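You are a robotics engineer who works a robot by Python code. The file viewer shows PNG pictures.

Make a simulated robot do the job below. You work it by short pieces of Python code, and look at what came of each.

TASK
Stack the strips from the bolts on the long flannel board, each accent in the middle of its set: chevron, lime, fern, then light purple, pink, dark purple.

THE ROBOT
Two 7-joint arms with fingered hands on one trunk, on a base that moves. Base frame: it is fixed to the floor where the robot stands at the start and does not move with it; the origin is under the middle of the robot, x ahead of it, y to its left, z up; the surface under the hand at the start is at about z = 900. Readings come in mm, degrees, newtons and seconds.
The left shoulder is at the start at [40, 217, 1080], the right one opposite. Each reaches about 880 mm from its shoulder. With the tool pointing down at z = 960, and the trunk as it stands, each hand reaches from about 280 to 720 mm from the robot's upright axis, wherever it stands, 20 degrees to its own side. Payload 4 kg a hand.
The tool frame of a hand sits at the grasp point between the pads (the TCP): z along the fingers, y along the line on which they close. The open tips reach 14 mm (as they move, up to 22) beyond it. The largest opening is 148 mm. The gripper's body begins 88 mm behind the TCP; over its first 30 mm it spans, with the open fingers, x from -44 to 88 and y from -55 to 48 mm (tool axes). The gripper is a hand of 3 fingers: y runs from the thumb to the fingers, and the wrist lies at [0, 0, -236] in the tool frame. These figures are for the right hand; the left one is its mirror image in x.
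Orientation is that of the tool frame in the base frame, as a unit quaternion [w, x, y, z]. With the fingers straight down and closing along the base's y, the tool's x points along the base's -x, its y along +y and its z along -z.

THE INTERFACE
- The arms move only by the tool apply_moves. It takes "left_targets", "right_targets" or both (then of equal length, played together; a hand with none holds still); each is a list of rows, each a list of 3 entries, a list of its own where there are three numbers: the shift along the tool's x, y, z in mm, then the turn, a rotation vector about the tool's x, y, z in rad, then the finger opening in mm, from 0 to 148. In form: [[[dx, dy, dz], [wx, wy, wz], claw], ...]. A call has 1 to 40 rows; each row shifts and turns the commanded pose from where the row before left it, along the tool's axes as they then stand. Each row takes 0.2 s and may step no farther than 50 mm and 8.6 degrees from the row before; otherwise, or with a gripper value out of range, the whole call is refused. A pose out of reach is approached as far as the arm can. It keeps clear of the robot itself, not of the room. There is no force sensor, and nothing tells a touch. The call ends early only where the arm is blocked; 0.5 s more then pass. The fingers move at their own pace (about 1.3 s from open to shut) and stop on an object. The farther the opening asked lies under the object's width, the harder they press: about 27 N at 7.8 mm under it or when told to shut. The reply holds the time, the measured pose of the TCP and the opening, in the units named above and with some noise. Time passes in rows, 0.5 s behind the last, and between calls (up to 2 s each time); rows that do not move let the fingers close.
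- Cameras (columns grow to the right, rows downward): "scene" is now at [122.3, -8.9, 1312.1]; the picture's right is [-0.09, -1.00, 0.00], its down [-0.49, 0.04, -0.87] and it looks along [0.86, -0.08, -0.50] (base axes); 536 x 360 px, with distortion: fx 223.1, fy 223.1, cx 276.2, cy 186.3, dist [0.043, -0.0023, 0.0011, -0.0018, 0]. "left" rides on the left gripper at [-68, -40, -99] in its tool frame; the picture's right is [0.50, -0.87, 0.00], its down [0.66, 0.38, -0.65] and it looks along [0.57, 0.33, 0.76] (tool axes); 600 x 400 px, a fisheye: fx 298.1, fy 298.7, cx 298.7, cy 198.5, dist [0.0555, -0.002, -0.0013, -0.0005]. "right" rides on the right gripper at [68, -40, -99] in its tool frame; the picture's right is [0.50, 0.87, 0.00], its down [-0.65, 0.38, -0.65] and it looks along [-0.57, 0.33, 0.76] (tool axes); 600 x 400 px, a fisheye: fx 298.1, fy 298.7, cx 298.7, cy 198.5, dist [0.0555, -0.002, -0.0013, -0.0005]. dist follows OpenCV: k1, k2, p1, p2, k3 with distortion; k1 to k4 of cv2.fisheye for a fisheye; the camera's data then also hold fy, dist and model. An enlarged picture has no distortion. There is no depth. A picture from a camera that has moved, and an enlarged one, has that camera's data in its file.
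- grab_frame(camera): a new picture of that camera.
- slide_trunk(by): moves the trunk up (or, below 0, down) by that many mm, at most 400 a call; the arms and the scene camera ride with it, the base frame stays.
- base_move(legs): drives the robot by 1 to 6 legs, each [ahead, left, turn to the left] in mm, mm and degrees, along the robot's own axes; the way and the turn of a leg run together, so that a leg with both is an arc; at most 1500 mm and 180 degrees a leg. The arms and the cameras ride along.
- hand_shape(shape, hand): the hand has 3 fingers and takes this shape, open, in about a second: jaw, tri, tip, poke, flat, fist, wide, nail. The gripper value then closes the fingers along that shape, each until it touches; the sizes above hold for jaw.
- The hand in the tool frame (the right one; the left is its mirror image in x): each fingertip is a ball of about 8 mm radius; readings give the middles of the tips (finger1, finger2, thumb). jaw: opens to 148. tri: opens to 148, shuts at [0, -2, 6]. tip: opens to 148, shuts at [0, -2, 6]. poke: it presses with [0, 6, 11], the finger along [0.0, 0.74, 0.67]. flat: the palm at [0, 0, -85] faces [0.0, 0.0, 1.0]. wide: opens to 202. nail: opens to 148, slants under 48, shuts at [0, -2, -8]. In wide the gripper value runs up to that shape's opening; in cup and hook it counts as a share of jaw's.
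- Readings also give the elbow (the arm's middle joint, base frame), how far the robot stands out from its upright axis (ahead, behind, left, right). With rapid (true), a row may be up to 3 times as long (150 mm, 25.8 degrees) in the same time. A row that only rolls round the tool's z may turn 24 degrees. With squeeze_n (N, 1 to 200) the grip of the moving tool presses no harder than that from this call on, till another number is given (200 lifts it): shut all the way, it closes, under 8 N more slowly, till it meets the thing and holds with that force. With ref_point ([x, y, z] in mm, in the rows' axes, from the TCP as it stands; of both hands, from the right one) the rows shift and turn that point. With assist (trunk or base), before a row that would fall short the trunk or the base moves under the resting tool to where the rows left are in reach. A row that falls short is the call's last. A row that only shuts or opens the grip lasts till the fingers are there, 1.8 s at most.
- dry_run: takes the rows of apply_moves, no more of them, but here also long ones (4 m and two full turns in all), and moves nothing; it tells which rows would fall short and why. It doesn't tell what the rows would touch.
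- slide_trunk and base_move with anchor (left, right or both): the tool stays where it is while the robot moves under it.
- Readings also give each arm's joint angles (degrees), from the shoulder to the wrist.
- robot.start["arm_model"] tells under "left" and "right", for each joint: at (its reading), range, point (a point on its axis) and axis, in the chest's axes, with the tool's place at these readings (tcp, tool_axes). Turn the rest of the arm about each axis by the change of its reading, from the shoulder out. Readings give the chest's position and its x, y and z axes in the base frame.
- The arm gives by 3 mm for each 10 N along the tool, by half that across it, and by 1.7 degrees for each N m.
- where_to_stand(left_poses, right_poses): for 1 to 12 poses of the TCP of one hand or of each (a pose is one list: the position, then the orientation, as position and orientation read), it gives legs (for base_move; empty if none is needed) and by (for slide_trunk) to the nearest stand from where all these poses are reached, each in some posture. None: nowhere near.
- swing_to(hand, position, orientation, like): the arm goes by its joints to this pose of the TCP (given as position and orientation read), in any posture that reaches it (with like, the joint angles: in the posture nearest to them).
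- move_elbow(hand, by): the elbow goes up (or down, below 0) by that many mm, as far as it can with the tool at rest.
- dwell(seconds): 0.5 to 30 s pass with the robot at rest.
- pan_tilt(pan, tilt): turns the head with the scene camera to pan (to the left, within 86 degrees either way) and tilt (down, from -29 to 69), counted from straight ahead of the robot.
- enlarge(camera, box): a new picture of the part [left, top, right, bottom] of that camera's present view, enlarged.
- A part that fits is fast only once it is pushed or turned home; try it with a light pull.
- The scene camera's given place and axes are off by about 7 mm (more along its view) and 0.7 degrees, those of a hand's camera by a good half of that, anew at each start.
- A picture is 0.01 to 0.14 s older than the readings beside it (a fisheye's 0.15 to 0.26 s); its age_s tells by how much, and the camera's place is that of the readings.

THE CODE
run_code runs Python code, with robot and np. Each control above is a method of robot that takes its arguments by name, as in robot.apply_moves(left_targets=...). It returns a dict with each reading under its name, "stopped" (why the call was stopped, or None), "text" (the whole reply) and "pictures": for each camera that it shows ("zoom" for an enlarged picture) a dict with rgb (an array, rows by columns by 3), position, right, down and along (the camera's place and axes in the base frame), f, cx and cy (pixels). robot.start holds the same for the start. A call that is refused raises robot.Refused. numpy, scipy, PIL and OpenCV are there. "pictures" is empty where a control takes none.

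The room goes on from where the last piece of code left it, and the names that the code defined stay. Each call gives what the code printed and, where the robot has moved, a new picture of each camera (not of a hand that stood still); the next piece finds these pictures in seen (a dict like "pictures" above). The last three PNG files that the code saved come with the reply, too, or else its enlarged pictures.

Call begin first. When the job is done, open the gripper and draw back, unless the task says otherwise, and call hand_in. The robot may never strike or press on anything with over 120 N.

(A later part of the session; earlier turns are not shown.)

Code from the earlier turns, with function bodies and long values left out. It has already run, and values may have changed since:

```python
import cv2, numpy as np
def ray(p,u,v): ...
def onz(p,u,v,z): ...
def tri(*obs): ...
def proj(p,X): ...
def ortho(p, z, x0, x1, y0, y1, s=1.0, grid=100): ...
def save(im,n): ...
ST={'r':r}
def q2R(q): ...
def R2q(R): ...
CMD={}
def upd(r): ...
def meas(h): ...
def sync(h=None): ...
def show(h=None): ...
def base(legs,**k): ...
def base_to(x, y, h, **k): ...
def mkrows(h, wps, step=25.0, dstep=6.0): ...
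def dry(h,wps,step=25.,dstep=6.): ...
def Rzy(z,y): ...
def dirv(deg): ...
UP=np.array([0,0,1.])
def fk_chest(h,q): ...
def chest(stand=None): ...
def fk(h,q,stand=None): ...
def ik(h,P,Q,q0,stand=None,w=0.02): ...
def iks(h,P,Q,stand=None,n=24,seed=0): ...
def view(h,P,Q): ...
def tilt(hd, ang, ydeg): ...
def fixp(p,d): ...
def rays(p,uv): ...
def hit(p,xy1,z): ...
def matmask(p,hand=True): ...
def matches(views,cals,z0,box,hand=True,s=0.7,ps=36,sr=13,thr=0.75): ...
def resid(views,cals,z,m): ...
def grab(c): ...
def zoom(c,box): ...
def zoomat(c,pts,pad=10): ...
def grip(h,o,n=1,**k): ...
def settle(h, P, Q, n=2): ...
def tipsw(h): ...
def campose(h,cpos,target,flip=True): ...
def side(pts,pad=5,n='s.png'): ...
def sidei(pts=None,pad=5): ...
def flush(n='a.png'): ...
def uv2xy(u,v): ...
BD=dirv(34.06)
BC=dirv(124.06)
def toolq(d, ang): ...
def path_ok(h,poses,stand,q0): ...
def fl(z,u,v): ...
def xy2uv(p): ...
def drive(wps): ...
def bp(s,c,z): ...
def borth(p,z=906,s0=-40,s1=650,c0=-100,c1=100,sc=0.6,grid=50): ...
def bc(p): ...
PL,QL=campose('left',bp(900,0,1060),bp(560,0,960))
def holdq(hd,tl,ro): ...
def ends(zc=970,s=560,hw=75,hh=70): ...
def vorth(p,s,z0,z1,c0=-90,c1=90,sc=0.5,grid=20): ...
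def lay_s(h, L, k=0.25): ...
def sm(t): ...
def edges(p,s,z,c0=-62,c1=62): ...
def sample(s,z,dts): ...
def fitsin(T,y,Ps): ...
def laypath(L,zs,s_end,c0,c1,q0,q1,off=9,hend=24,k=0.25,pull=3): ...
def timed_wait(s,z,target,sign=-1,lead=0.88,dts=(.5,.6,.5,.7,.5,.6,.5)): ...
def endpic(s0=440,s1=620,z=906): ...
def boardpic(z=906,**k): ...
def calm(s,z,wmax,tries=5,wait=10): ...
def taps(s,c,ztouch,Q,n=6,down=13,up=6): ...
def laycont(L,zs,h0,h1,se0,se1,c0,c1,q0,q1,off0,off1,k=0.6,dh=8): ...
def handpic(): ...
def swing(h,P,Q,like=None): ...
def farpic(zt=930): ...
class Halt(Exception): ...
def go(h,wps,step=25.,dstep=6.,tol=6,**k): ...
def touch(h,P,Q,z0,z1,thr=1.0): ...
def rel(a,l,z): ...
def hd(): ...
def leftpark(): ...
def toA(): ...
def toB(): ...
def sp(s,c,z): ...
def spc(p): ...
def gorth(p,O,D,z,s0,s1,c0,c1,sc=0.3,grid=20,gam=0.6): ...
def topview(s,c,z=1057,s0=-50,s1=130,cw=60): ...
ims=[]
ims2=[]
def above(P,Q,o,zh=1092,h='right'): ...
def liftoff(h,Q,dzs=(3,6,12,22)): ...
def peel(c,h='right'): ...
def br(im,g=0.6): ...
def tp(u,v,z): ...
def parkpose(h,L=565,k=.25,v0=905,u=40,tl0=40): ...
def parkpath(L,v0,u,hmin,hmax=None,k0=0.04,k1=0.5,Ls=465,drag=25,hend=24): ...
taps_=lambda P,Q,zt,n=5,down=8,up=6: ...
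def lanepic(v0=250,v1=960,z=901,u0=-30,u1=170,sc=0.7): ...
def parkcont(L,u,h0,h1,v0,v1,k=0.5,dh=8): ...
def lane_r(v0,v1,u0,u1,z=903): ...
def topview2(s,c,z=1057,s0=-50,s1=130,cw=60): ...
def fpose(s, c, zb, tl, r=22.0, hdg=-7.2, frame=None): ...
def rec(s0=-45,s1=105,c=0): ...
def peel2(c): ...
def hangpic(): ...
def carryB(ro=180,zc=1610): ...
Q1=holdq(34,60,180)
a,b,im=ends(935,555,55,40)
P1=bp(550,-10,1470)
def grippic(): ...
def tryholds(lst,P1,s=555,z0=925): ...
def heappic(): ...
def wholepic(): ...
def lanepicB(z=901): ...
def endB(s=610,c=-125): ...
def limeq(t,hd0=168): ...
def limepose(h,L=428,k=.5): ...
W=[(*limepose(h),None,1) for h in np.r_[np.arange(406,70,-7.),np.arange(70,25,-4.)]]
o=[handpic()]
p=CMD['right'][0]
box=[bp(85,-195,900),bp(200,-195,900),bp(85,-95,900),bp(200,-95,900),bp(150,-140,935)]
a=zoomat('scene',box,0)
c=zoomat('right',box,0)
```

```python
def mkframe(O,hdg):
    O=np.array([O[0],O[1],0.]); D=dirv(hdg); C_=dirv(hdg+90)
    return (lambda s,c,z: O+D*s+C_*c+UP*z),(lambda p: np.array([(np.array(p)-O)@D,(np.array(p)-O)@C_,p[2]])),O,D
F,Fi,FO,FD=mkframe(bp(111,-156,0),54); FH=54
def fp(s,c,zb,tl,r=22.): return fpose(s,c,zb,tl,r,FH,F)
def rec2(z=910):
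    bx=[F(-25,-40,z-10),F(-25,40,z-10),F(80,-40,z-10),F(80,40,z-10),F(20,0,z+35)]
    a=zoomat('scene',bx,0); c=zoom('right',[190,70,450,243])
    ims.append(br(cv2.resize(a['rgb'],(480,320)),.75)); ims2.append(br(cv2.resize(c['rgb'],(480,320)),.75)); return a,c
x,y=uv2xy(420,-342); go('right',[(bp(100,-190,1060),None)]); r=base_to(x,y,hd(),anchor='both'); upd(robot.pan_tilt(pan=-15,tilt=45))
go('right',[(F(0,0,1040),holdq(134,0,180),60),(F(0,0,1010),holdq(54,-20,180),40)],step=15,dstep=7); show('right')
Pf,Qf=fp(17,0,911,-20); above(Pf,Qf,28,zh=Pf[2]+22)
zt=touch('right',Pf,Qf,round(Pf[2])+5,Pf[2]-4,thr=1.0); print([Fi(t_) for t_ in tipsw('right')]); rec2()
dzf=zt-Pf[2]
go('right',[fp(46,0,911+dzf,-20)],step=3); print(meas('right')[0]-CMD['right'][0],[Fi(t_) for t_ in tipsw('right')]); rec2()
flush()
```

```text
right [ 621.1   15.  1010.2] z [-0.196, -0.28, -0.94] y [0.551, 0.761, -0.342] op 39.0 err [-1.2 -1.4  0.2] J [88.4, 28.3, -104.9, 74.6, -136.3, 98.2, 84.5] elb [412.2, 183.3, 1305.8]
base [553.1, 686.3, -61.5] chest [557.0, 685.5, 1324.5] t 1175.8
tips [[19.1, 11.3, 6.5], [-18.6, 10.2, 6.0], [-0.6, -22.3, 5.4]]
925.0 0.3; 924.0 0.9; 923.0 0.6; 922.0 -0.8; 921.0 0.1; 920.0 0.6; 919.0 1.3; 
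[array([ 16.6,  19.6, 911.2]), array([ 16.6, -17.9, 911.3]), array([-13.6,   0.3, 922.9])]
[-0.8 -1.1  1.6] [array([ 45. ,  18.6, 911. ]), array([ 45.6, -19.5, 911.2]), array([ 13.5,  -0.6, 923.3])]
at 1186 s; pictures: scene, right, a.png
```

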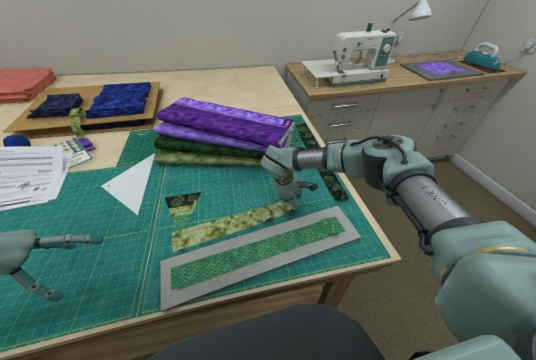

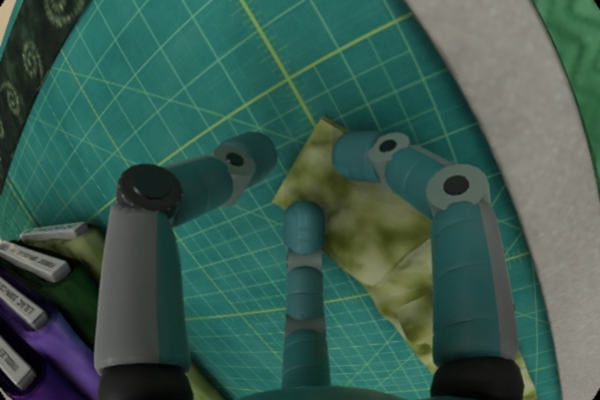

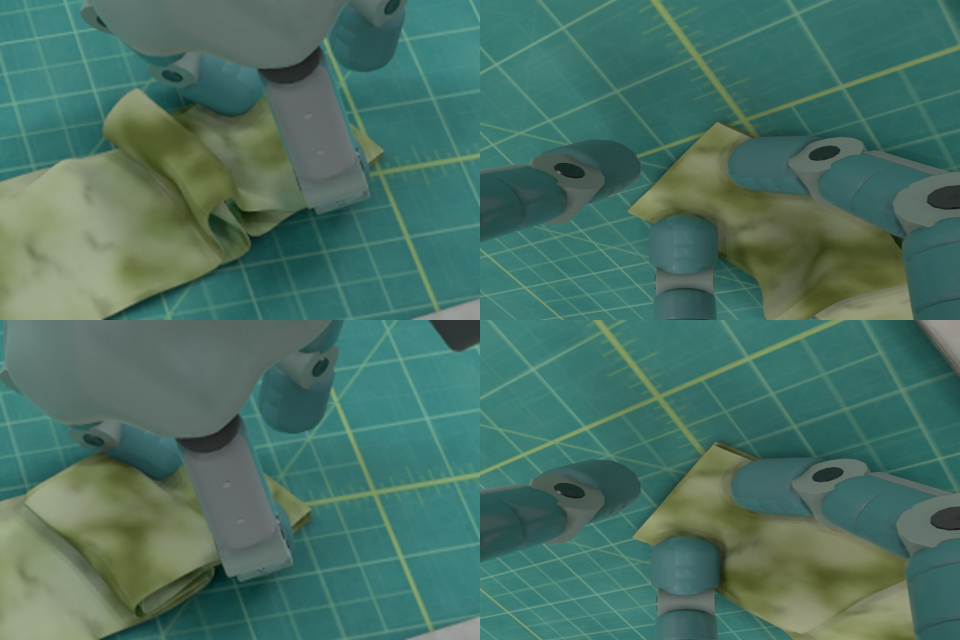

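```python
go('right',[fp(14,0,911+dzf,-20)],step=3); rec2()
go('right',[fp(14,0,935,-20)],step=6); go('right',[(F(-20,-40,1010),holdq(54,0,180),148)],step=15); robot.dwell(seconds=.5); flush('b.png')
box=[F(-15,-45,900),F(100,-45,900),F(-15,45,900),F(100,45,900),F(60,0,940)]
a=zoomat('scene',box,0); c=zoomat('right',box,0); save(br(a['rgb'],.8),'a.png'); save(br(c['rgb'],.8),'c.png')
```

```text
at 1193 s; pictures: scene, right, b.png, a.png, c.png
```

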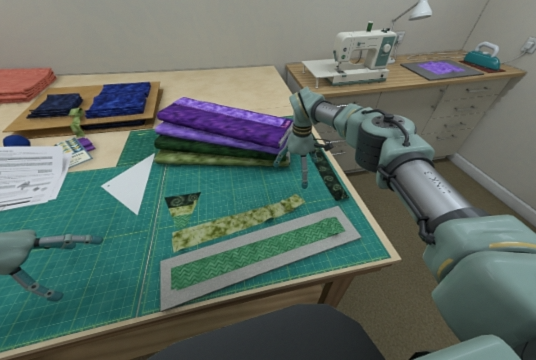

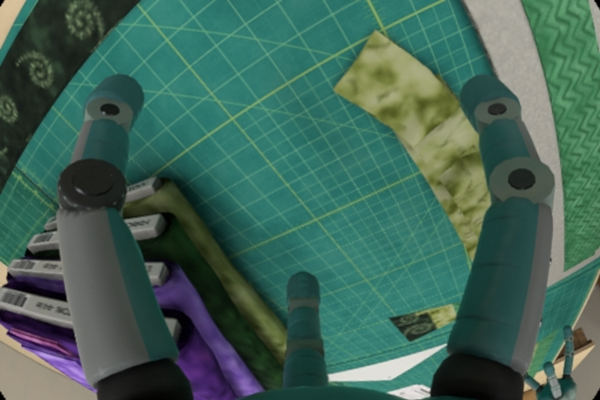

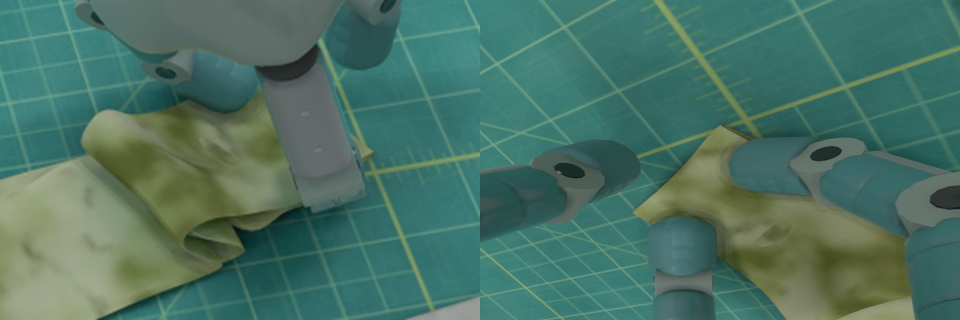

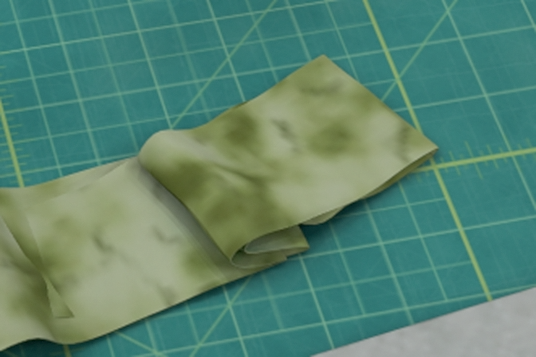

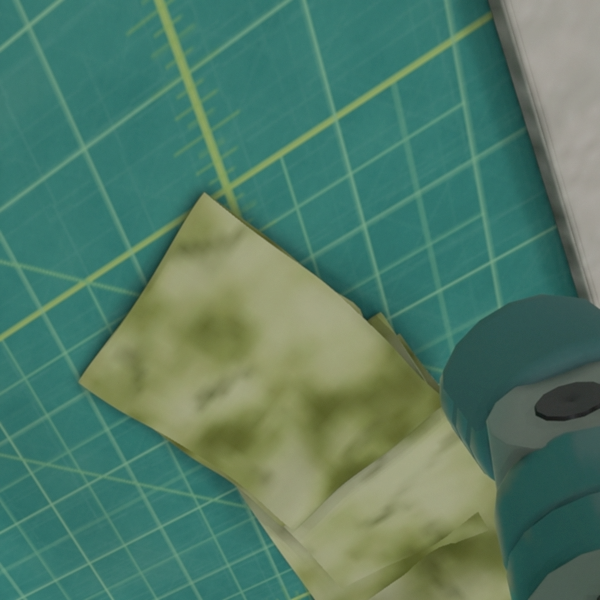

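```python
for nm,u,v in [('crease -c',(323,55),(80,382)),('crease +c',(437,149),(204,193)),('bend -c',(160,131),(298,537))]:
    t_=tri((a,*u),(c,*v)); print(nm,Fi(t_[0]),t_[1])
print(Fi(onz(a,231,258,908)))
st=(*uv2xy(250,-342),-61.5,1325)
for ro in (180,0):
    poses=[(F(58,0,1000),holdq(234,0,ro)),(F(58,0,918),holdq(234,0,ro)),(bp(230,-130,1050),holdq(214,30,ro))]
    mm,q2=path_ok('left',poses,st,[70,30,-85,90,-130,100,100 if ro else -30]); print(ro,round(mm),q2[1],q2[-1])
for tl in (60,80):
    q,e,m_=ik('right',bp(170,-130,1040),holdq(34,tl,180),ST['r']['right_joint angles'],st); print(tl,q,round(e),round(m_))
```

```text
crease -c [ -2.  -24.4 903.1] [0.3, 0.3]
crease +c [ -1.7  27.1 902.4] [0.4, 0.4]
bend -c [ 71.7 -23.4 922.5] [1.1, 1.1]
[ 80.3  19.9 908. ]
180 8 [  71.7  -15.4  -82.1   18.1 -135.1   92.4  122.2] [  69.3   21.2  -64.8   73.7 -122.3   91.7  113.9]
0 8 [  72.5  -15.4  -87.5   17.9 -129.    91.1  -57.1] [  71.6   22.1  -69.5   73.7 -117.4   87.8  -64.4]
60 [ 63.4  22.2 -62.5  52.5 -84.9  85.5  73.1] 0 45
80 [ 59.   16.2 -55.7  32.9 -74.7  98.4  48.7] 0 31
at 1193 s; pictures: none, as the robot has not moved
```

```python
go('right',[(bp(-40,-60,1100),holdq(44,40,180),100)],step=20); go('left',[(bp(700,0,1120),None)],step=25)
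x,y=uv2xy(180,-342); r=base_to(x,y,hd()); upd(robot.pan_tilt(pan=5,tilt=45))
QL_=holdq(234,0,180); PLp=F(62,0,0)
go('left',[(F(62,0,1000),QL_,50)],step=20,dstep=6); show('left')
go('right',[(bp(-40,-110,1010),holdq(34,45,180),100)],step=20); show('right')
above(PLp,QL_,46,zh=950,h='left')
go('left',[([*PLp[:2],925],QL_)],step=4); zt=touch('left',PLp,QL_,922,919,thr=1.0)
def rec3(bx):
    a=zoomat('scene',bx,0); c=zoomat('right',bx,0); l=zoom('left',[170,70,430,243])
    ims.append(np.hstack([br(cv2.resize(a['rgb'],(420,280)),.75),br(cv2.resize(c['rgb'],(280,280)),.75)])); ims2.append(br(cv2.resize(l['rgb'],(420,280)),.75)); return a,c
bx=[F(-15,-45,900),F(100,-45,900),F(-15,45,900),F(100,45,900),F(60,0,950)]
rec3(bx); flush()
```

```text
left [ 658.9   66.6 1000.5] z [-0.003, -0.001, -1.0] y [-0.588, -0.809, 0.003] op 48.2 err [0.1 0.  0.5] J [83.7, 5.4, -94.3, 53.7, -122.4, 98.6, 134.0] elb [727.7, 340.0, 1275.8]
base [334.8, 594.2, -61.9] chest [338.9, 581.5, 1319.9] t 1206.9
right [ 471.8  -26.5 1009.4] z [0.585, 0.394, -0.709] y [0.589, 0.395, 0.705] op 99.4 err [ 0.3  3.5 -0.6] J [71.0, 33.3, -77.3, 51.1, -85.1, 90.4, 65.5] elb [157.8, 98.4, 1229.0]
base [334.8, 594.2, -61.9] chest [340.8, 582.8, 1325.8] t 1210.5
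tips [[-25.8, 15.0, 6.0], [25.9, 15.0, 6.5], [-0.3, -31.8, 5.7]]
922.0 0.5; 921.0 0.2; 920.0 1.1;
at 1219 s; pictures: scene, right, left, a.png
```

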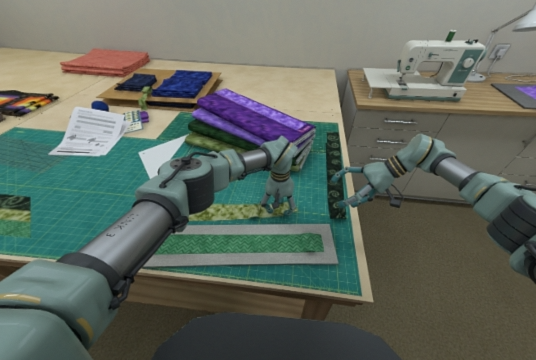

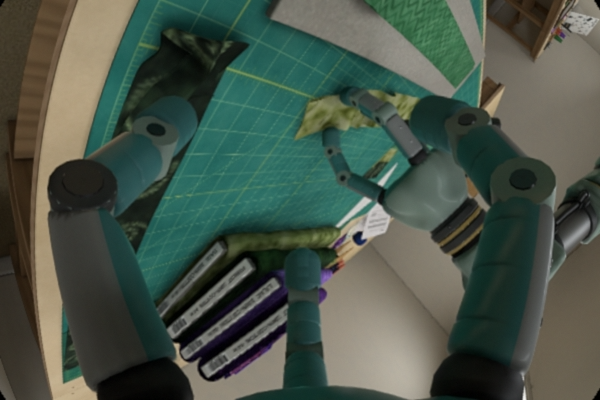

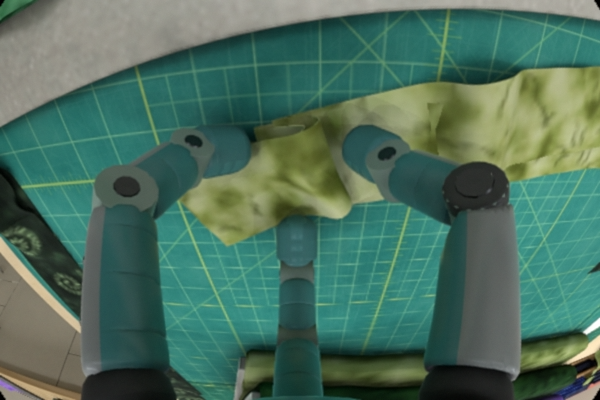

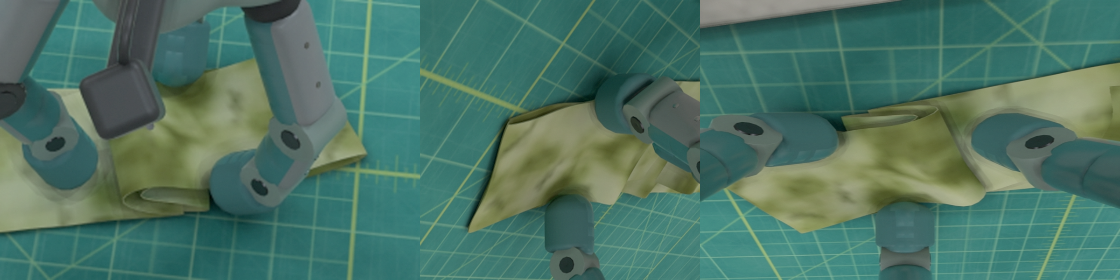

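```python
PLp=F(66,1,0); go('left',[([*CMD['left'][0][:2],930],QL_)],step=5); grip('left',35,2); go('left',[([*PLp[:2],930],QL_),([*PLp[:2],921],QL_)],step=3); print(meas('left')[0],ST['r']['left_fingertips'])
r=grip('left',0,10,squeeze_n=6); print(r['left_opening'],r['left_fingertips']); rec3(bx)
liftoff('left',QL_); rec3(bx)
QH=holdq(214,28,180); PH=bp(215,-130,1030)
go('left',[(PH,QH)],step=7,dstep=2.5); print(ST['r']['left_fingertips'])
bx=[PH+BD*20+BC*45+UP*25,PH+BD*20-BC*45+UP*25,PH-BD*80+BC*45-UP*60,PH-BD*80-BC*45-UP*60]
a,c=rec3(bx); flush()
```

```text
[658.2  70.6 922.6] [[-22.2, 13.5, 4.8], [20.9, 12.5, 4.7], [0.0, -24.4, 5.7]]
0.0 [[-9.4, 7.2, 7.2], [8.1, 7.5, 6.6], [0.1, -5.2, 6.5]]
[660.   69.7 944.4] 0.0 [[-9.4, 7.2, 7.2], [8.1, 7.5, 6.6], [0.1, -5.2, 6.5]]
[[-9.4, 7.2, 7.2], [8.1, 7.5, 6.6], [0.1, -5.2, 6.5]]
at 1231 s; pictures: scene, left, a.png
```

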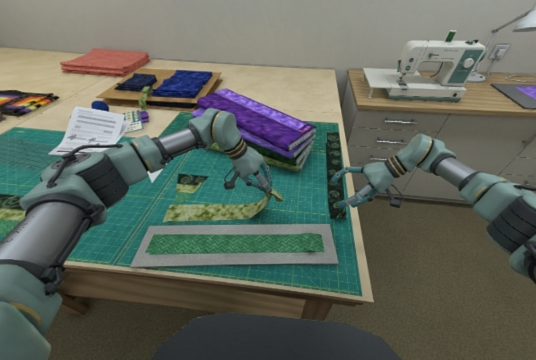

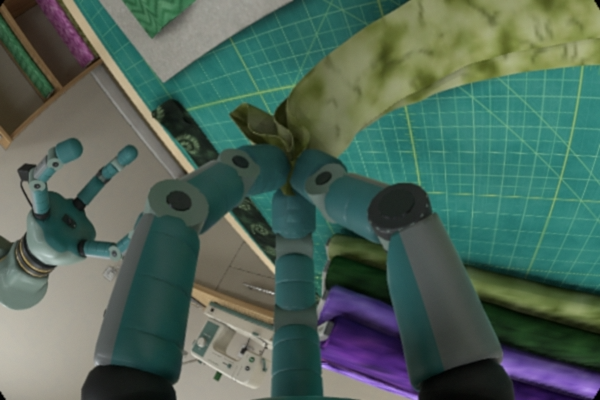

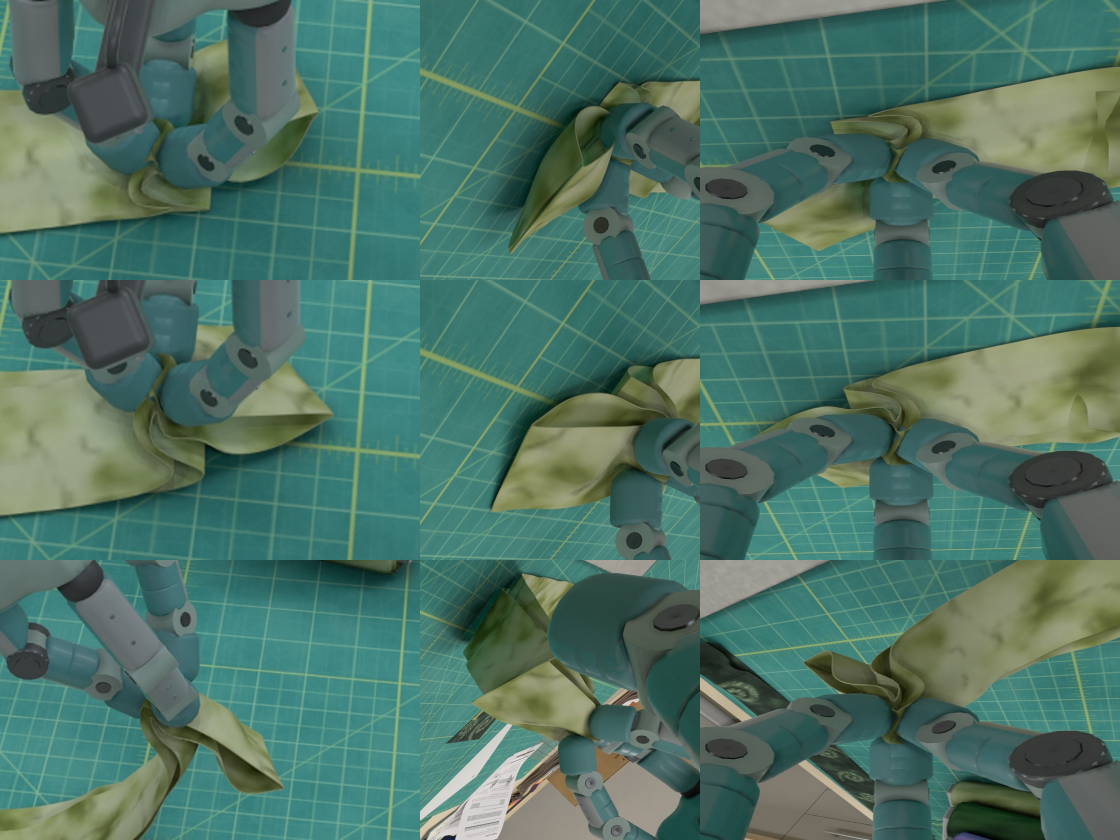

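```python
go('right',[(bp(60,-130,1000),holdq(34,70,180),60)],step=15); robot.dwell(seconds=.5); show('right')
bx=[PH+BD*10+BC*40+UP*15,PH+BD*10-BC*40+UP*15,PH-BD*70+BC*40-UP*60,PH-BD*70-BC*40-UP*60]
a=zoomat('scene',bx,0); c=zoomat('right',bx,0); l=zoomat('left',bx,0)
save(br(a['rgb'],.8),'a.png'); save(br(c['rgb'],.7),'b.png'); save(br(l['rgb'],.8),'c.png')
```

```text
Traceback (most recent call last):
  File "code128", line 2, in <module>
    go('right',[(bp(60,-130,1000),holdq(34,70,180),60)],step=15); robot.dwell(seconds=.5); show('right')
    ~~^^^^^^^^^^^^^^^^^^^^^^^^^^^^^^^^^^^^^^^^^^^^^^^^^^^^^^^^^^
  File "code74", line 9, in go
    raise Halt(t_[:300])
Halt: right hand would fall short: row 7 (row 7: the arm is stretched; short by 6.0 mm and 1.0 degrees; the last pose is in reach with the trunk moved by -50.0 mm; with assist the robot looks for a place from which the rows are in reach)
right fingertips at the last pose, as now bent (base frame): [[553.0
at 1231 s; pictures: scene
```

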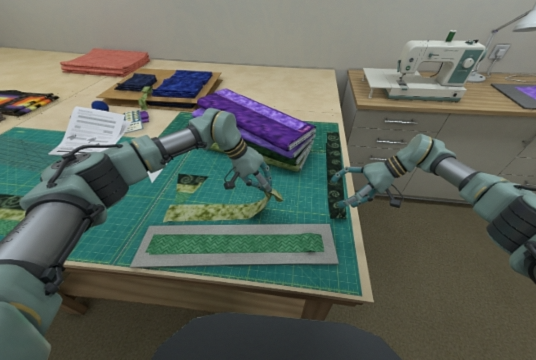

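```python
QH=holdq(214,55,180); PH=bp(270,-122,1160)
go('left',[(PH,QH)],step=7,dstep=2.5); show('left')
go('right',[(bp(20,-110,1130),holdq(34,60,180),60),(bp(130,-120,1140),holdq(34,85,180),60)],step=15); robot.dwell(seconds=.5); show('right'); upd(robot.pan_tilt(pan=5,tilt=35))
bx=[PH+BD*10+BC*40+UP*20,PH+BD*10-BC*40+UP*20,PH-BD*75+BC*40-UP*45,PH-BD*75-BC*40-UP*45]
a=zoomat('scene',bx,0); c=zoomat('right',bx,0); l=zoomat('left',bx,0)
save(br(a['rgb'],.8),'a.png'); save(br(c['rgb'],.7),'b.png'); save(br(l['rgb'],.8),'c.png')
```

```text
left [ 733.6  133.9 1162.7] z [-0.678, -0.454, -0.578] y [-0.476, -0.329, 0.816] op 0.0 err [-1.4  0.3  2.7] J [71.3, 41.6, -60.7, 78.9, -86.9, 82.5, 100.4] elb [873.0, 517.2, 1246.5]
base [334.8, 594.2, -61.9] chest [340.4, 583.6, 1326.0] t 1236.6
right [ 621.1   61.6 1139.8] z [0.825, 0.557, -0.09] y [0.072, 0.054, 0.996] op 60.0 err [ 3.2  4.7 -0.2] J [60.9, 22.0, -55.2, 55.0, -65.2, 84.9, 68.4] elb [216.6, 123.1, 1177.3]
base [334.8, 594.2, -61.9] chest [341.8, 583.9, 1326.1] t 1241.6
at 1243 s; pictures: scene, right, left, a.png, b.png, c.png
```

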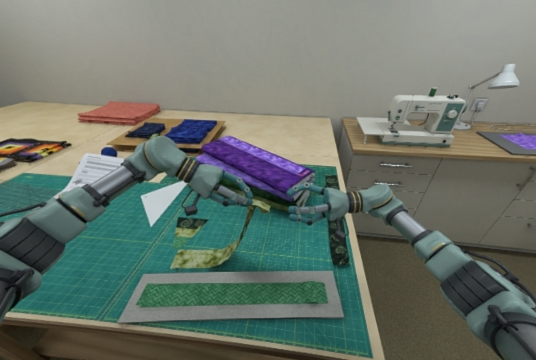

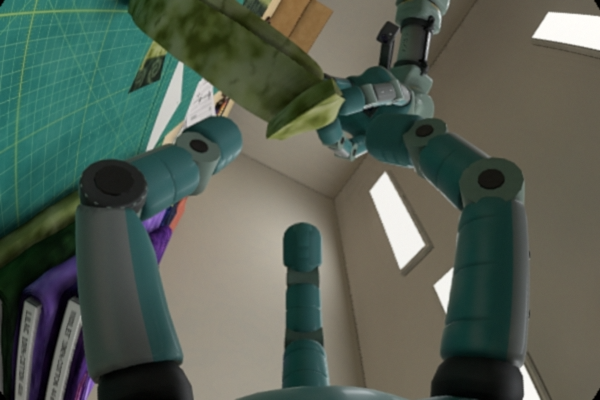

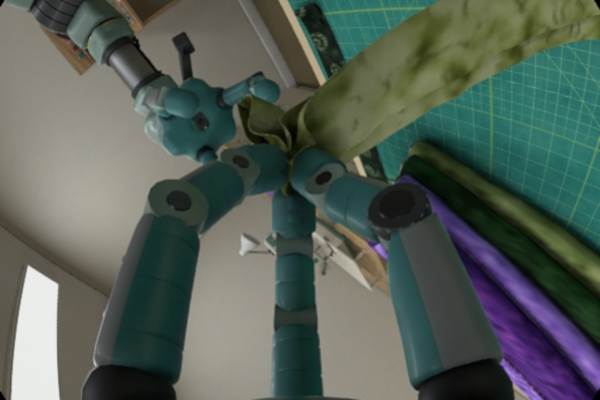

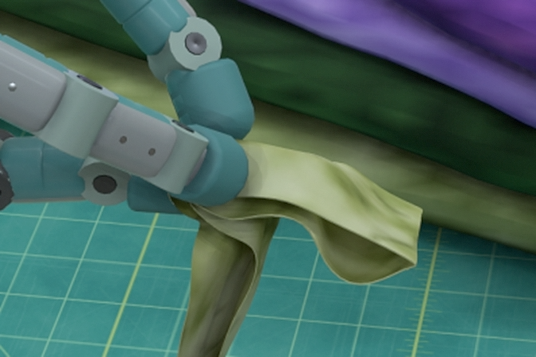

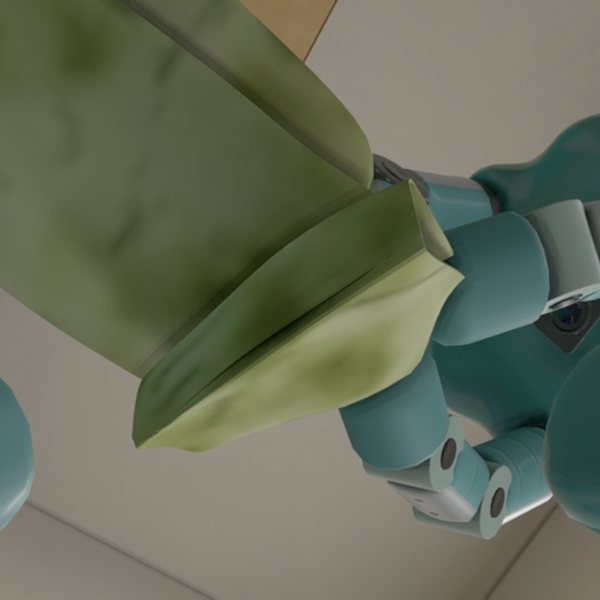

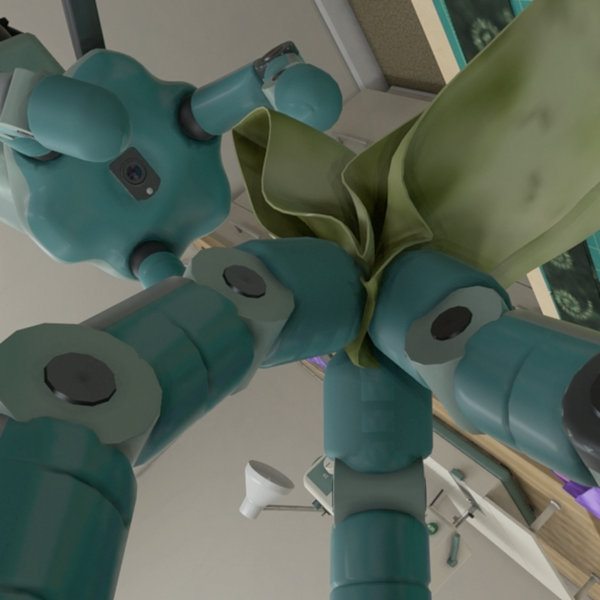

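```python
k1=tri((a,415,265),(c,424,249),(l,268,109)); k2=tri((a,421,208),(c,135,447),(l,233,130)); print(bc(k1[0]),k1[1],bc(k2[0]),k2[1],np.linalg.norm(k1[0]-k2[0]))
print([bc(t_) for t_ in tipsw('left')]); print(bc(tri((a,345,280),(c,411,181))[0]),bc(tri((a,298,208),(c,464,277))[0]))
```

```text
[ 202.5  -93.5 1139.6] [1.6, 5.3, 6.0] [ 187.9 -116.3 1132.7] [13.6, 17.9, 19.1] 27.977470415328067
[array([ 259.2, -111.7, 1164.6]), array([ 259.6, -129.2, 1165. ]), array([ 267. , -121.1, 1154.8])]
[ 219.9  -88.7 1140.6] [ 232.3  -98.9 1158.3]
at 1243 s; pictures: none, as the robot has not moved
```

```python
for nm,o1,o2 in [('k1 a-c',(a,415,265),(c,424,249)),('k1 a-l',(a,415,265),(l,268,109)),('k1 a-l2',(a,415,265),(l,233,130)),('k2 a-c',(a,421,208),(c,135,447)),('k1 c-l2',(c,424,249),(l,233,130))]:
    t_=tri(o1,o2); print(nm,bc(t_[0]),t_[1],proj(l,t_[0]),proj(c,t_[0]))
```

```text
k1 a-c [ 200.8  -91.  1143.9] [0.7, 0.7] [[219.4 121.2]] [[422.8 243.6]]
k1 a-l [ 201.3  -96.9 1134.8] [2.2, 2.2] [[266.2 118.8]] [[343.3 244.2]]
k1 a-l2 [ 201.1  -93.6 1141.9] [0.9, 0.9] [[233.7 125.7]] [[399.9 251.7]]
k2 a-c [ 199.7 -138.8 1123.5] [0.6, 0.6] [[387.6 227.6]] [[133.8 443.1]]
k1 c-l2 [ 206.7  -92.9 1144.8] [0.8, 0.8] [[230.2 132.5]] [[419.6 245.2]]
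at 1243 s; pictures: none, as the robot has not moved
```

```python
KM=bp(201,-115.5,1133.5); QG=holdq(34,98,203); zG=QG.apply([0,0,1]); yG=QG.apply([0,1,0])
Ppre=KM-zG*30+yG*4
go('right',[(Ppre,QG,44)],step=8,dstep=4); grip('right',44,2); settle('right',Ppre,QG,3); show('right')
go('right',[(KM+zG*8+yG*3,QG)],step=4); print(QG.inv().apply(KM-meas('right')[0]))
def rec4():
    a=zoomat('scene',bx,0); c=zoom('right',[190,70,450,243]); ims.append(br(cv2.resize(a['rgb'],(480,320)),.75)); ims2.append(br(cv2.resize(c['rgb'],(480,320)),.7))
rec4(); flush()
```

```text
right [ 650.4   82.8 1132.7] z [0.82, 0.555, 0.141] y [0.115, -0.4, 0.909] op 44.0 err [ 0.4  0.6 -0.3] J [56.7, 14.9, -53.2, 46.7, -56.6, 87.5, 79.9] elb [253.9, 147.0, 1144.9]
base [334.8, 594.2, -61.9] chest [342.1, 584.0, 1326.1] t 1247.8
[ 0.8 -2.7 -8.2]
at 1251 s; pictures: scene, right, a.png
```

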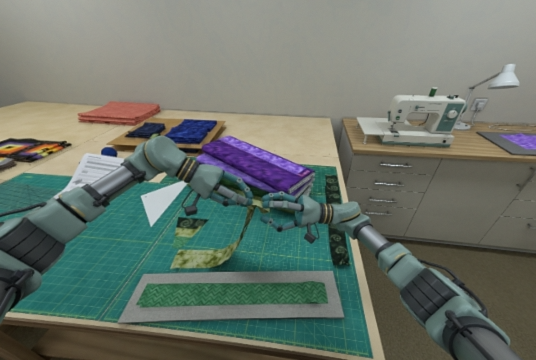

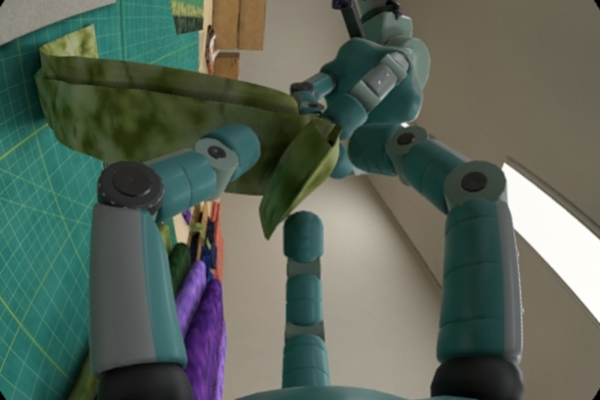

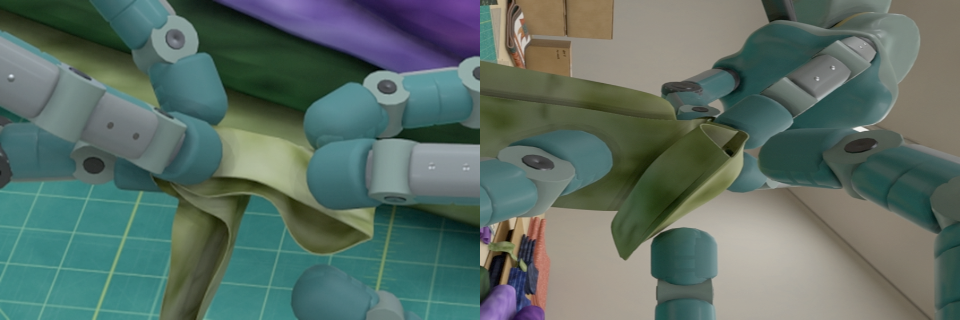

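```python
go('right',[(KM+zG*8+yG*1,QG)])
r=grip('right',0,10,squeeze_n=6); print(r['right_opening'],r['right_fingertips']); rec4()
r=grip('right',0,10); print(r['right_opening'],r['right_fingertips']); flush()
```

```text
0.0 [[8.7, 5.6, 7.7], [-8.1, 5.5, 8.5], [-0.2, -8.1, 8.2]]
0.0 [[8.7, 5.6, 7.7], [-8.1, 5.5, 8.5], [-0.2, -8.1, 8.2]]
at 1257 s; pictures: scene, right, a.png
```

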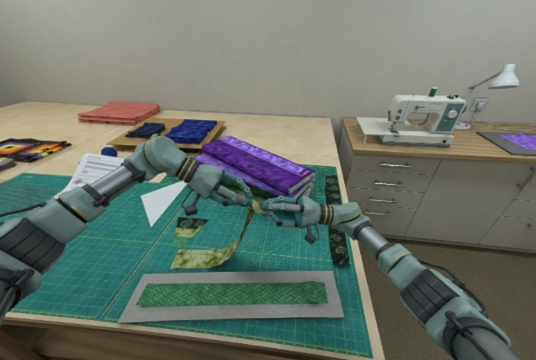

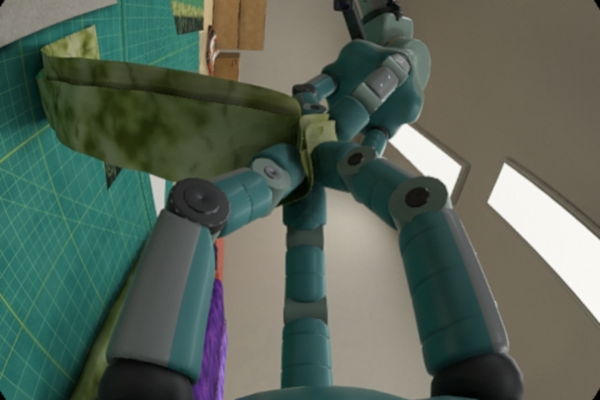

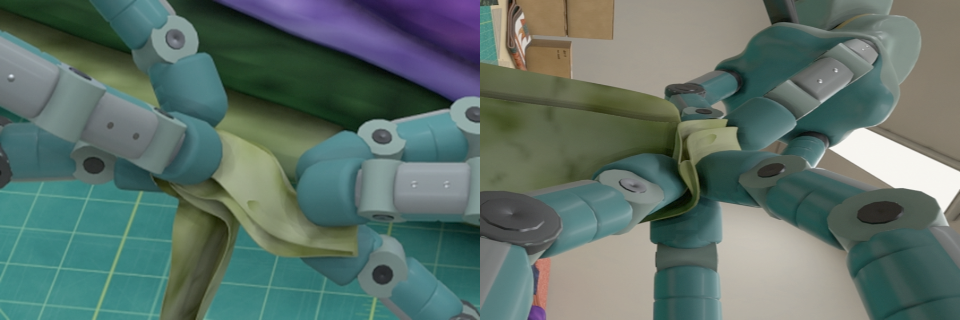

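```python
grip('left',50,3); go('left',[(PH+BD*50+UP*45,QH),(bp(560,-100,1230),holdq(214,30,180),148)],step=12)
rec4(); flush('b.png')
go('right',[(bp(300,-110,1260),holdq(34,70,185)),(bp(400,-90,1480),holdq(34,55,180))],step=9,dstep=2); print(ST['r']['right_fingertips'])
go('left',[(bp(640,0,1150),tilt(0,0,180))],step=25)
x,y=uv2xy(305,-352); r=base_to(x,y,-61.5); go('left',[(PL+UP*60,QL),(PL,QL)],step=25)
Q1=holdq(34,55,180); P1=bp(545,0,1470); go('right',[(P1,Q1)],step=5); settle('right',P1,Q1); upd(robot.pan_tilt(pan=10,tilt=45)); robot.dwell(seconds=2); show('right'); print(ST['r']['right_fingertips'])
a,b,im=ends(950,555,70,60); save(im,'a.png')
```

```text
Traceback (most recent call last):
  File "code134", line 4, in <module>
    go('right',[(bp(300,-110,1260),holdq(34,70,185)),(bp(400,-90,1480),holdq(34,55,180))],step=9,dstep=2); print(ST['r']['right_fingertips'])
    ~~^^^^^^^^^^^^^^^^^^^^^^^^^^^^^^^^^^^^^^^^^^^^^^^^^^^^^^^^^^^^^^^^^^^^^^^^^^^^^^^^^^^^^^^^^^^^^^^^^^^
  File "code74", line 9, in go
    raise Halt(t_[:300])
Halt: right hand would fall short: row 4, 5 (row 4: the arm is stretched; short by 9.0 mm and 1.0 degrees; no clear posture reaches the last pose from here; it does with the base 100.0 mm ahead and 0.0 to the left; it does with the tool turned by [1.0, -12.0, -9.0] degrees about the base axes; with assist
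at 1274 s; pictures: scene, right, left, b.png
```

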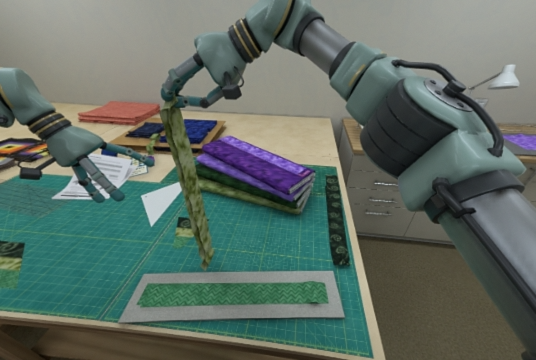

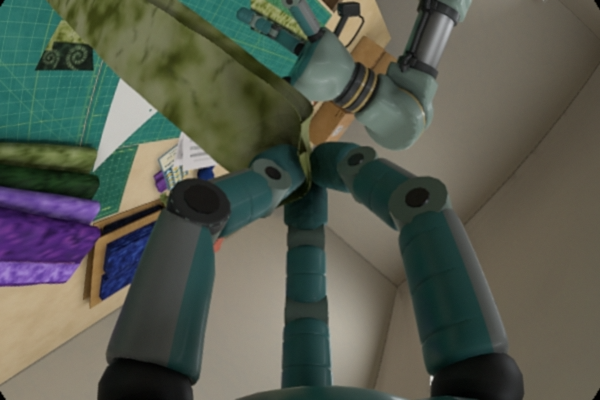

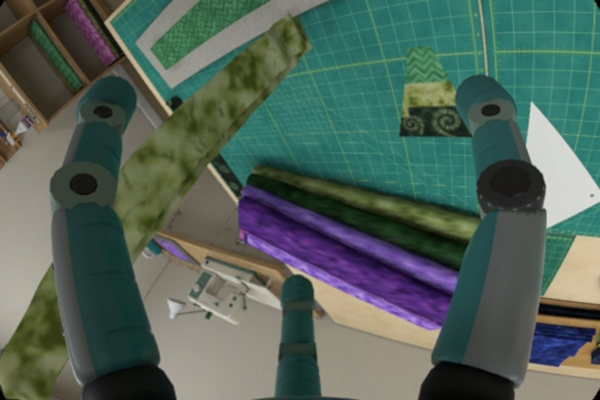

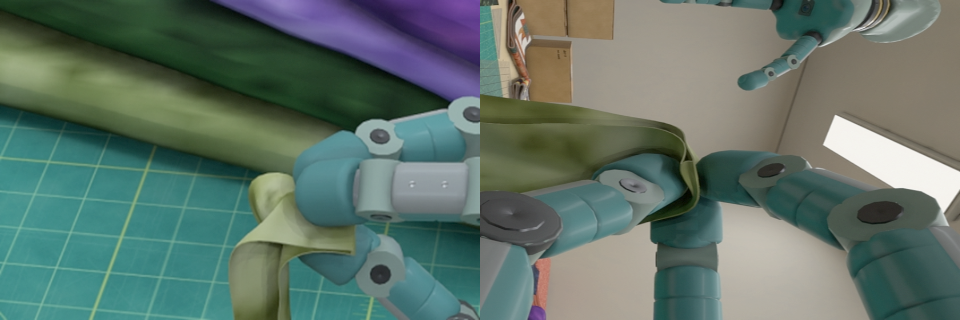

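```python
show('right'); go('right',[(bp(380,-40,1480),holdq(34,55,180))],step=7,dstep=2); print(ST['r']['right_fingertips'])
go('left',[(bp(640,0,1150),tilt(0,0,180))],step=25)
x,y=uv2xy(320,-352); r=base_to(x,y,-61.5); go('left',[(PL+UP*60,QL),(PL,QL)],step=25)
Q1=holdq(34,55,180); P1=bp(545,0,1470); go('right',[(P1,Q1)],step=5); settle('right',P1,Q1); upd(robot.pan_tilt(pan=10,tilt=45)); robot.dwell(seconds=2); show('right'); print(ST['r']['right_fingertips'])
a,b,im=ends(950,555,70,60); save(im,'a.png')
```

```text
right [ 810.3  217.7 1440. ] z [0.7, 0.482, -0.528] y [0.448, 0.279, 0.849] op 0.0 err [0. 0. 0.] J [109.5, -8.9, -72.3, 35.4, -73.4, 86.2, 110.2] elb [399.8, 198.9, 1453.9]
base [334.8, 594.2, -61.9] chest [343.7, 586.2, 1326.4] t 1273.6
[[8.7, 5.6, 7.7], [-6.6, 5.5, 7.8], [0.4, -6.7, 8.2]]
right [ 895.2  389.  1470.4] z [0.676, 0.453, -0.581] y [0.485, 0.321, 0.814] op 0.0 err [0.7 0.3 0.4] J [114.4, -1.3, -71.9, 68.0, -76.1, 72.6, 141.6] elb [476.1, 243.2, 1484.3]
base [459.3, 652.6, -61.3] chest [464.8, 651.7, 1328.2] t 1290.5
[[8.7, 5.6, 7.7], [-6.6, 5.5, 7.8], [0.4, -6.7, 8.2]]
at 1293 s; pictures: scene, right, left, a.png
```

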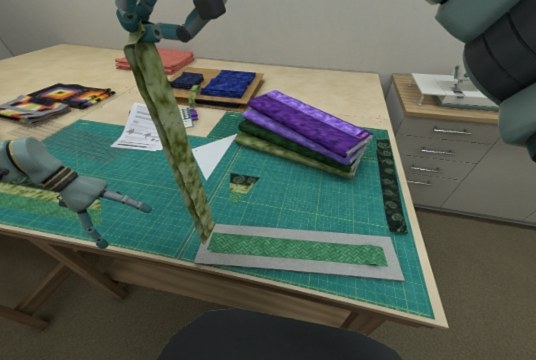

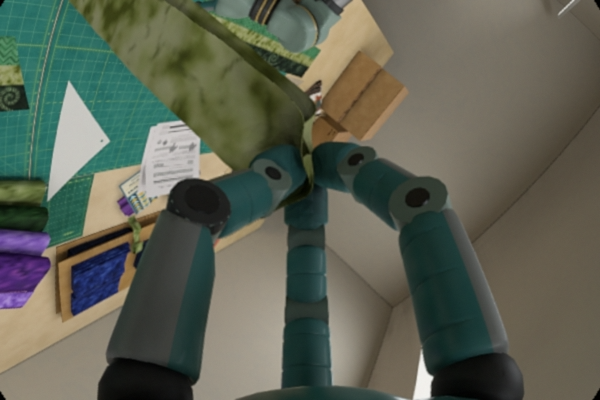

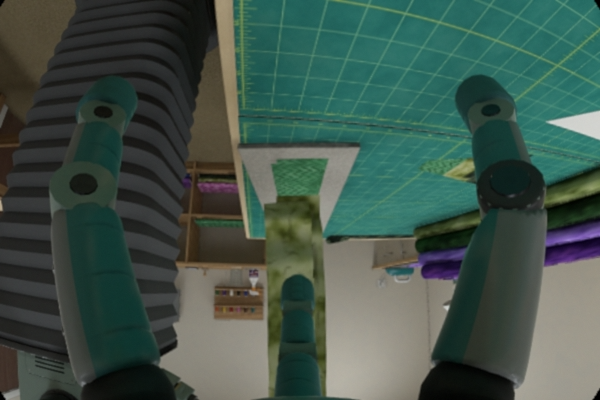

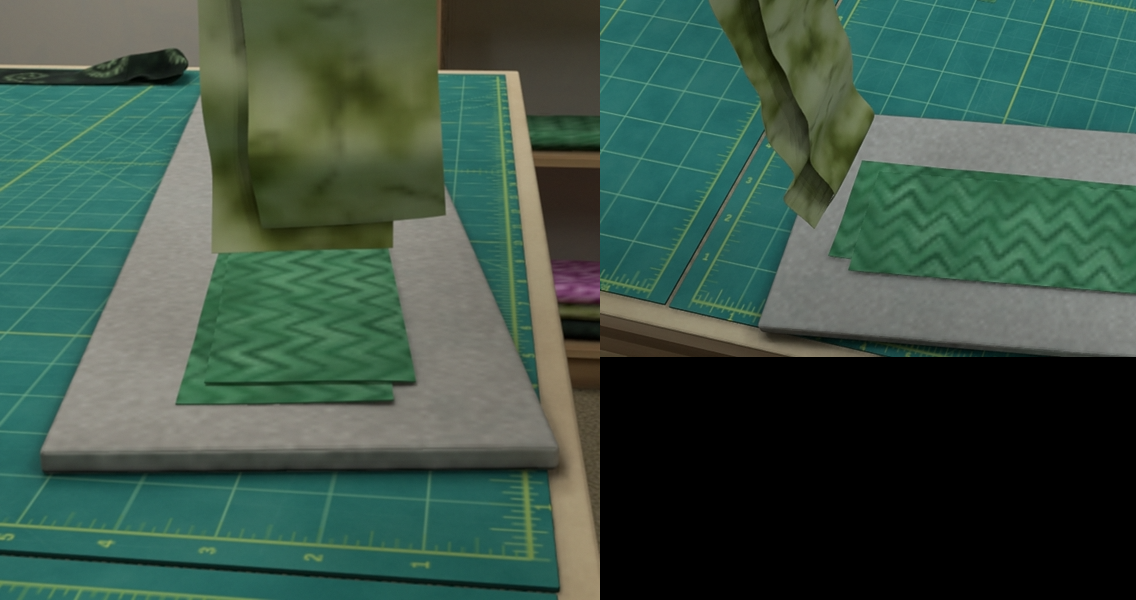

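```python
print(bc(tri((a,215,229),fl(b,445,215))[0]),bc(tri((a,231,203),fl(b,393,247))[0]),bc(tri((a,275,115),fl(b,213,253))[0]))
tryholds([(34,55,180),(34,55,165),(34,55,195)],P1,s=565,z0=945); print(ST['r']['right_fingertips'])
```

```text
[563.7  38.6 964.3] [563.3  21.5 956.3] [555.4 -33.  954.4]
[[8.7, 5.6, 7.7], [-6.6, 5.5, 7.8], [0.1, -7.4, 7.3]]
at 1314 s; pictures: scene, right, a.png
```

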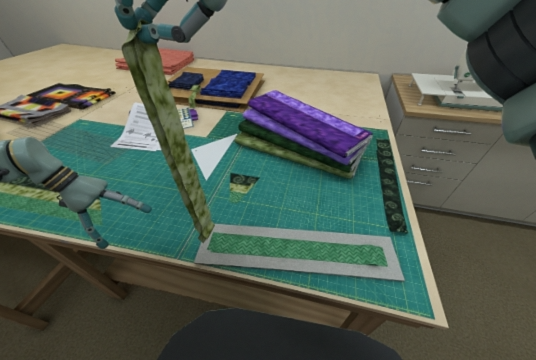

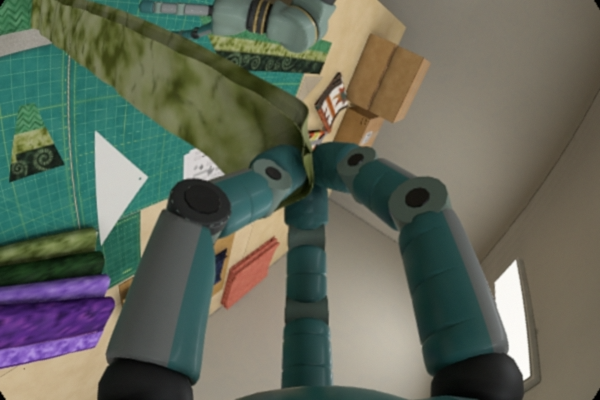

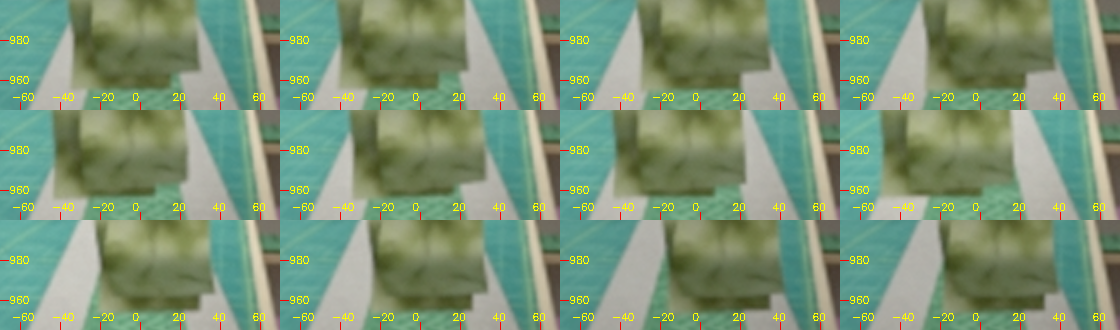

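```python
q0=(34,55,197); Q1=holdq(*q0); L=515
go('right',[(bp(570,-11,906+L+14),Q1)],step=3)
taps(570,-11,906+L,Q1,n=5,down=5,up=6); robot.dwell(seconds=1)
v=[]
for k in range(3): v.append(vorth(grab('left'),588,900,955,-70,70)); robot.dwell(seconds=.5)
save(np.hstack(v),'b.png'); a,b,im=ends(930,575,50,35); save(im,'a.png'); print(ST['r']['right_fingertips'])
```

```text
[[7.2, 6.2, 8.1], [-6.6, 5.5, 7.8], [0.1, -7.4, 7.3]]
at 1326 s; pictures: scene, right, b.png, a.png
```

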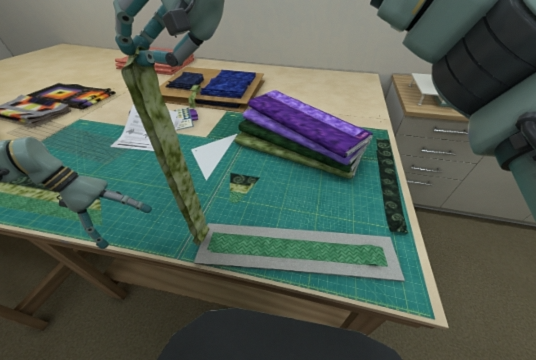

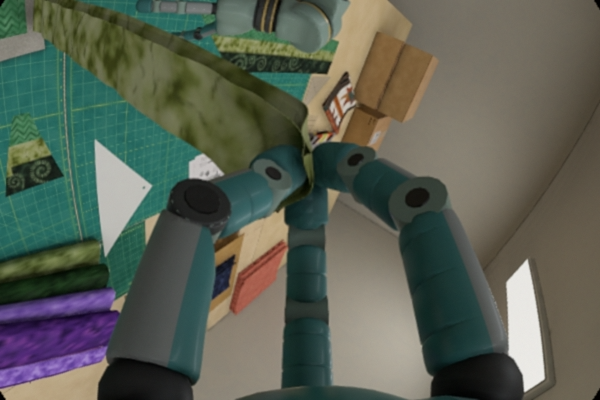

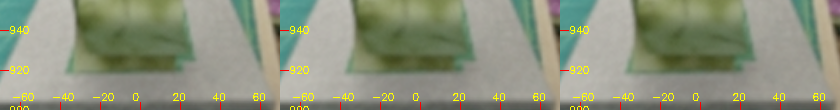

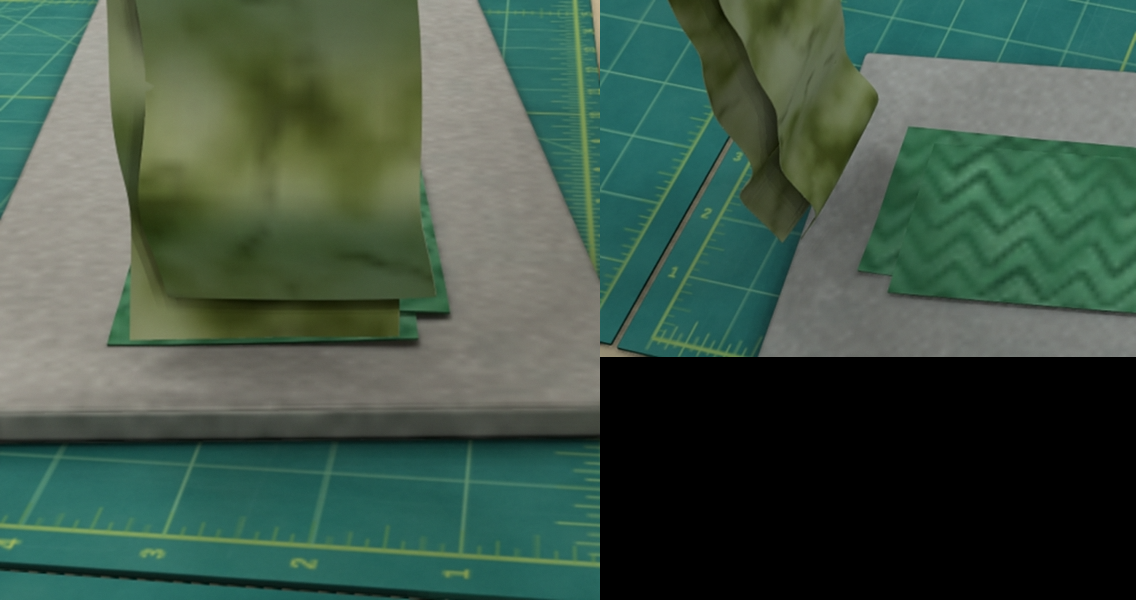

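```python
ZS=906.5; c0=-11
def landrows(L,zs,s_hand,c,Q_):
    return [(bp(s_hand-ds_,c,zs+L-dl),Q_,None,1) for dl,ds_ in ((-11,10),(-6,20),(0,30),(6,40),(12,50),(18,59),(25,68),(32,78),(40,90),(48,102),(56,114))]
go('right',landrows(L,ZS,570,c0,Q1)); robot.dwell(seconds=1)
a,b,im=ends(930,545,70,35); save(im,'a.png'); save(endpic(z=908),'b.png'); print(bc(meas('right')[0]))
```

```text
[ 455.5  -11.9 1364.8]
at 1331 s; pictures: scene, right, a.png, b.png
```

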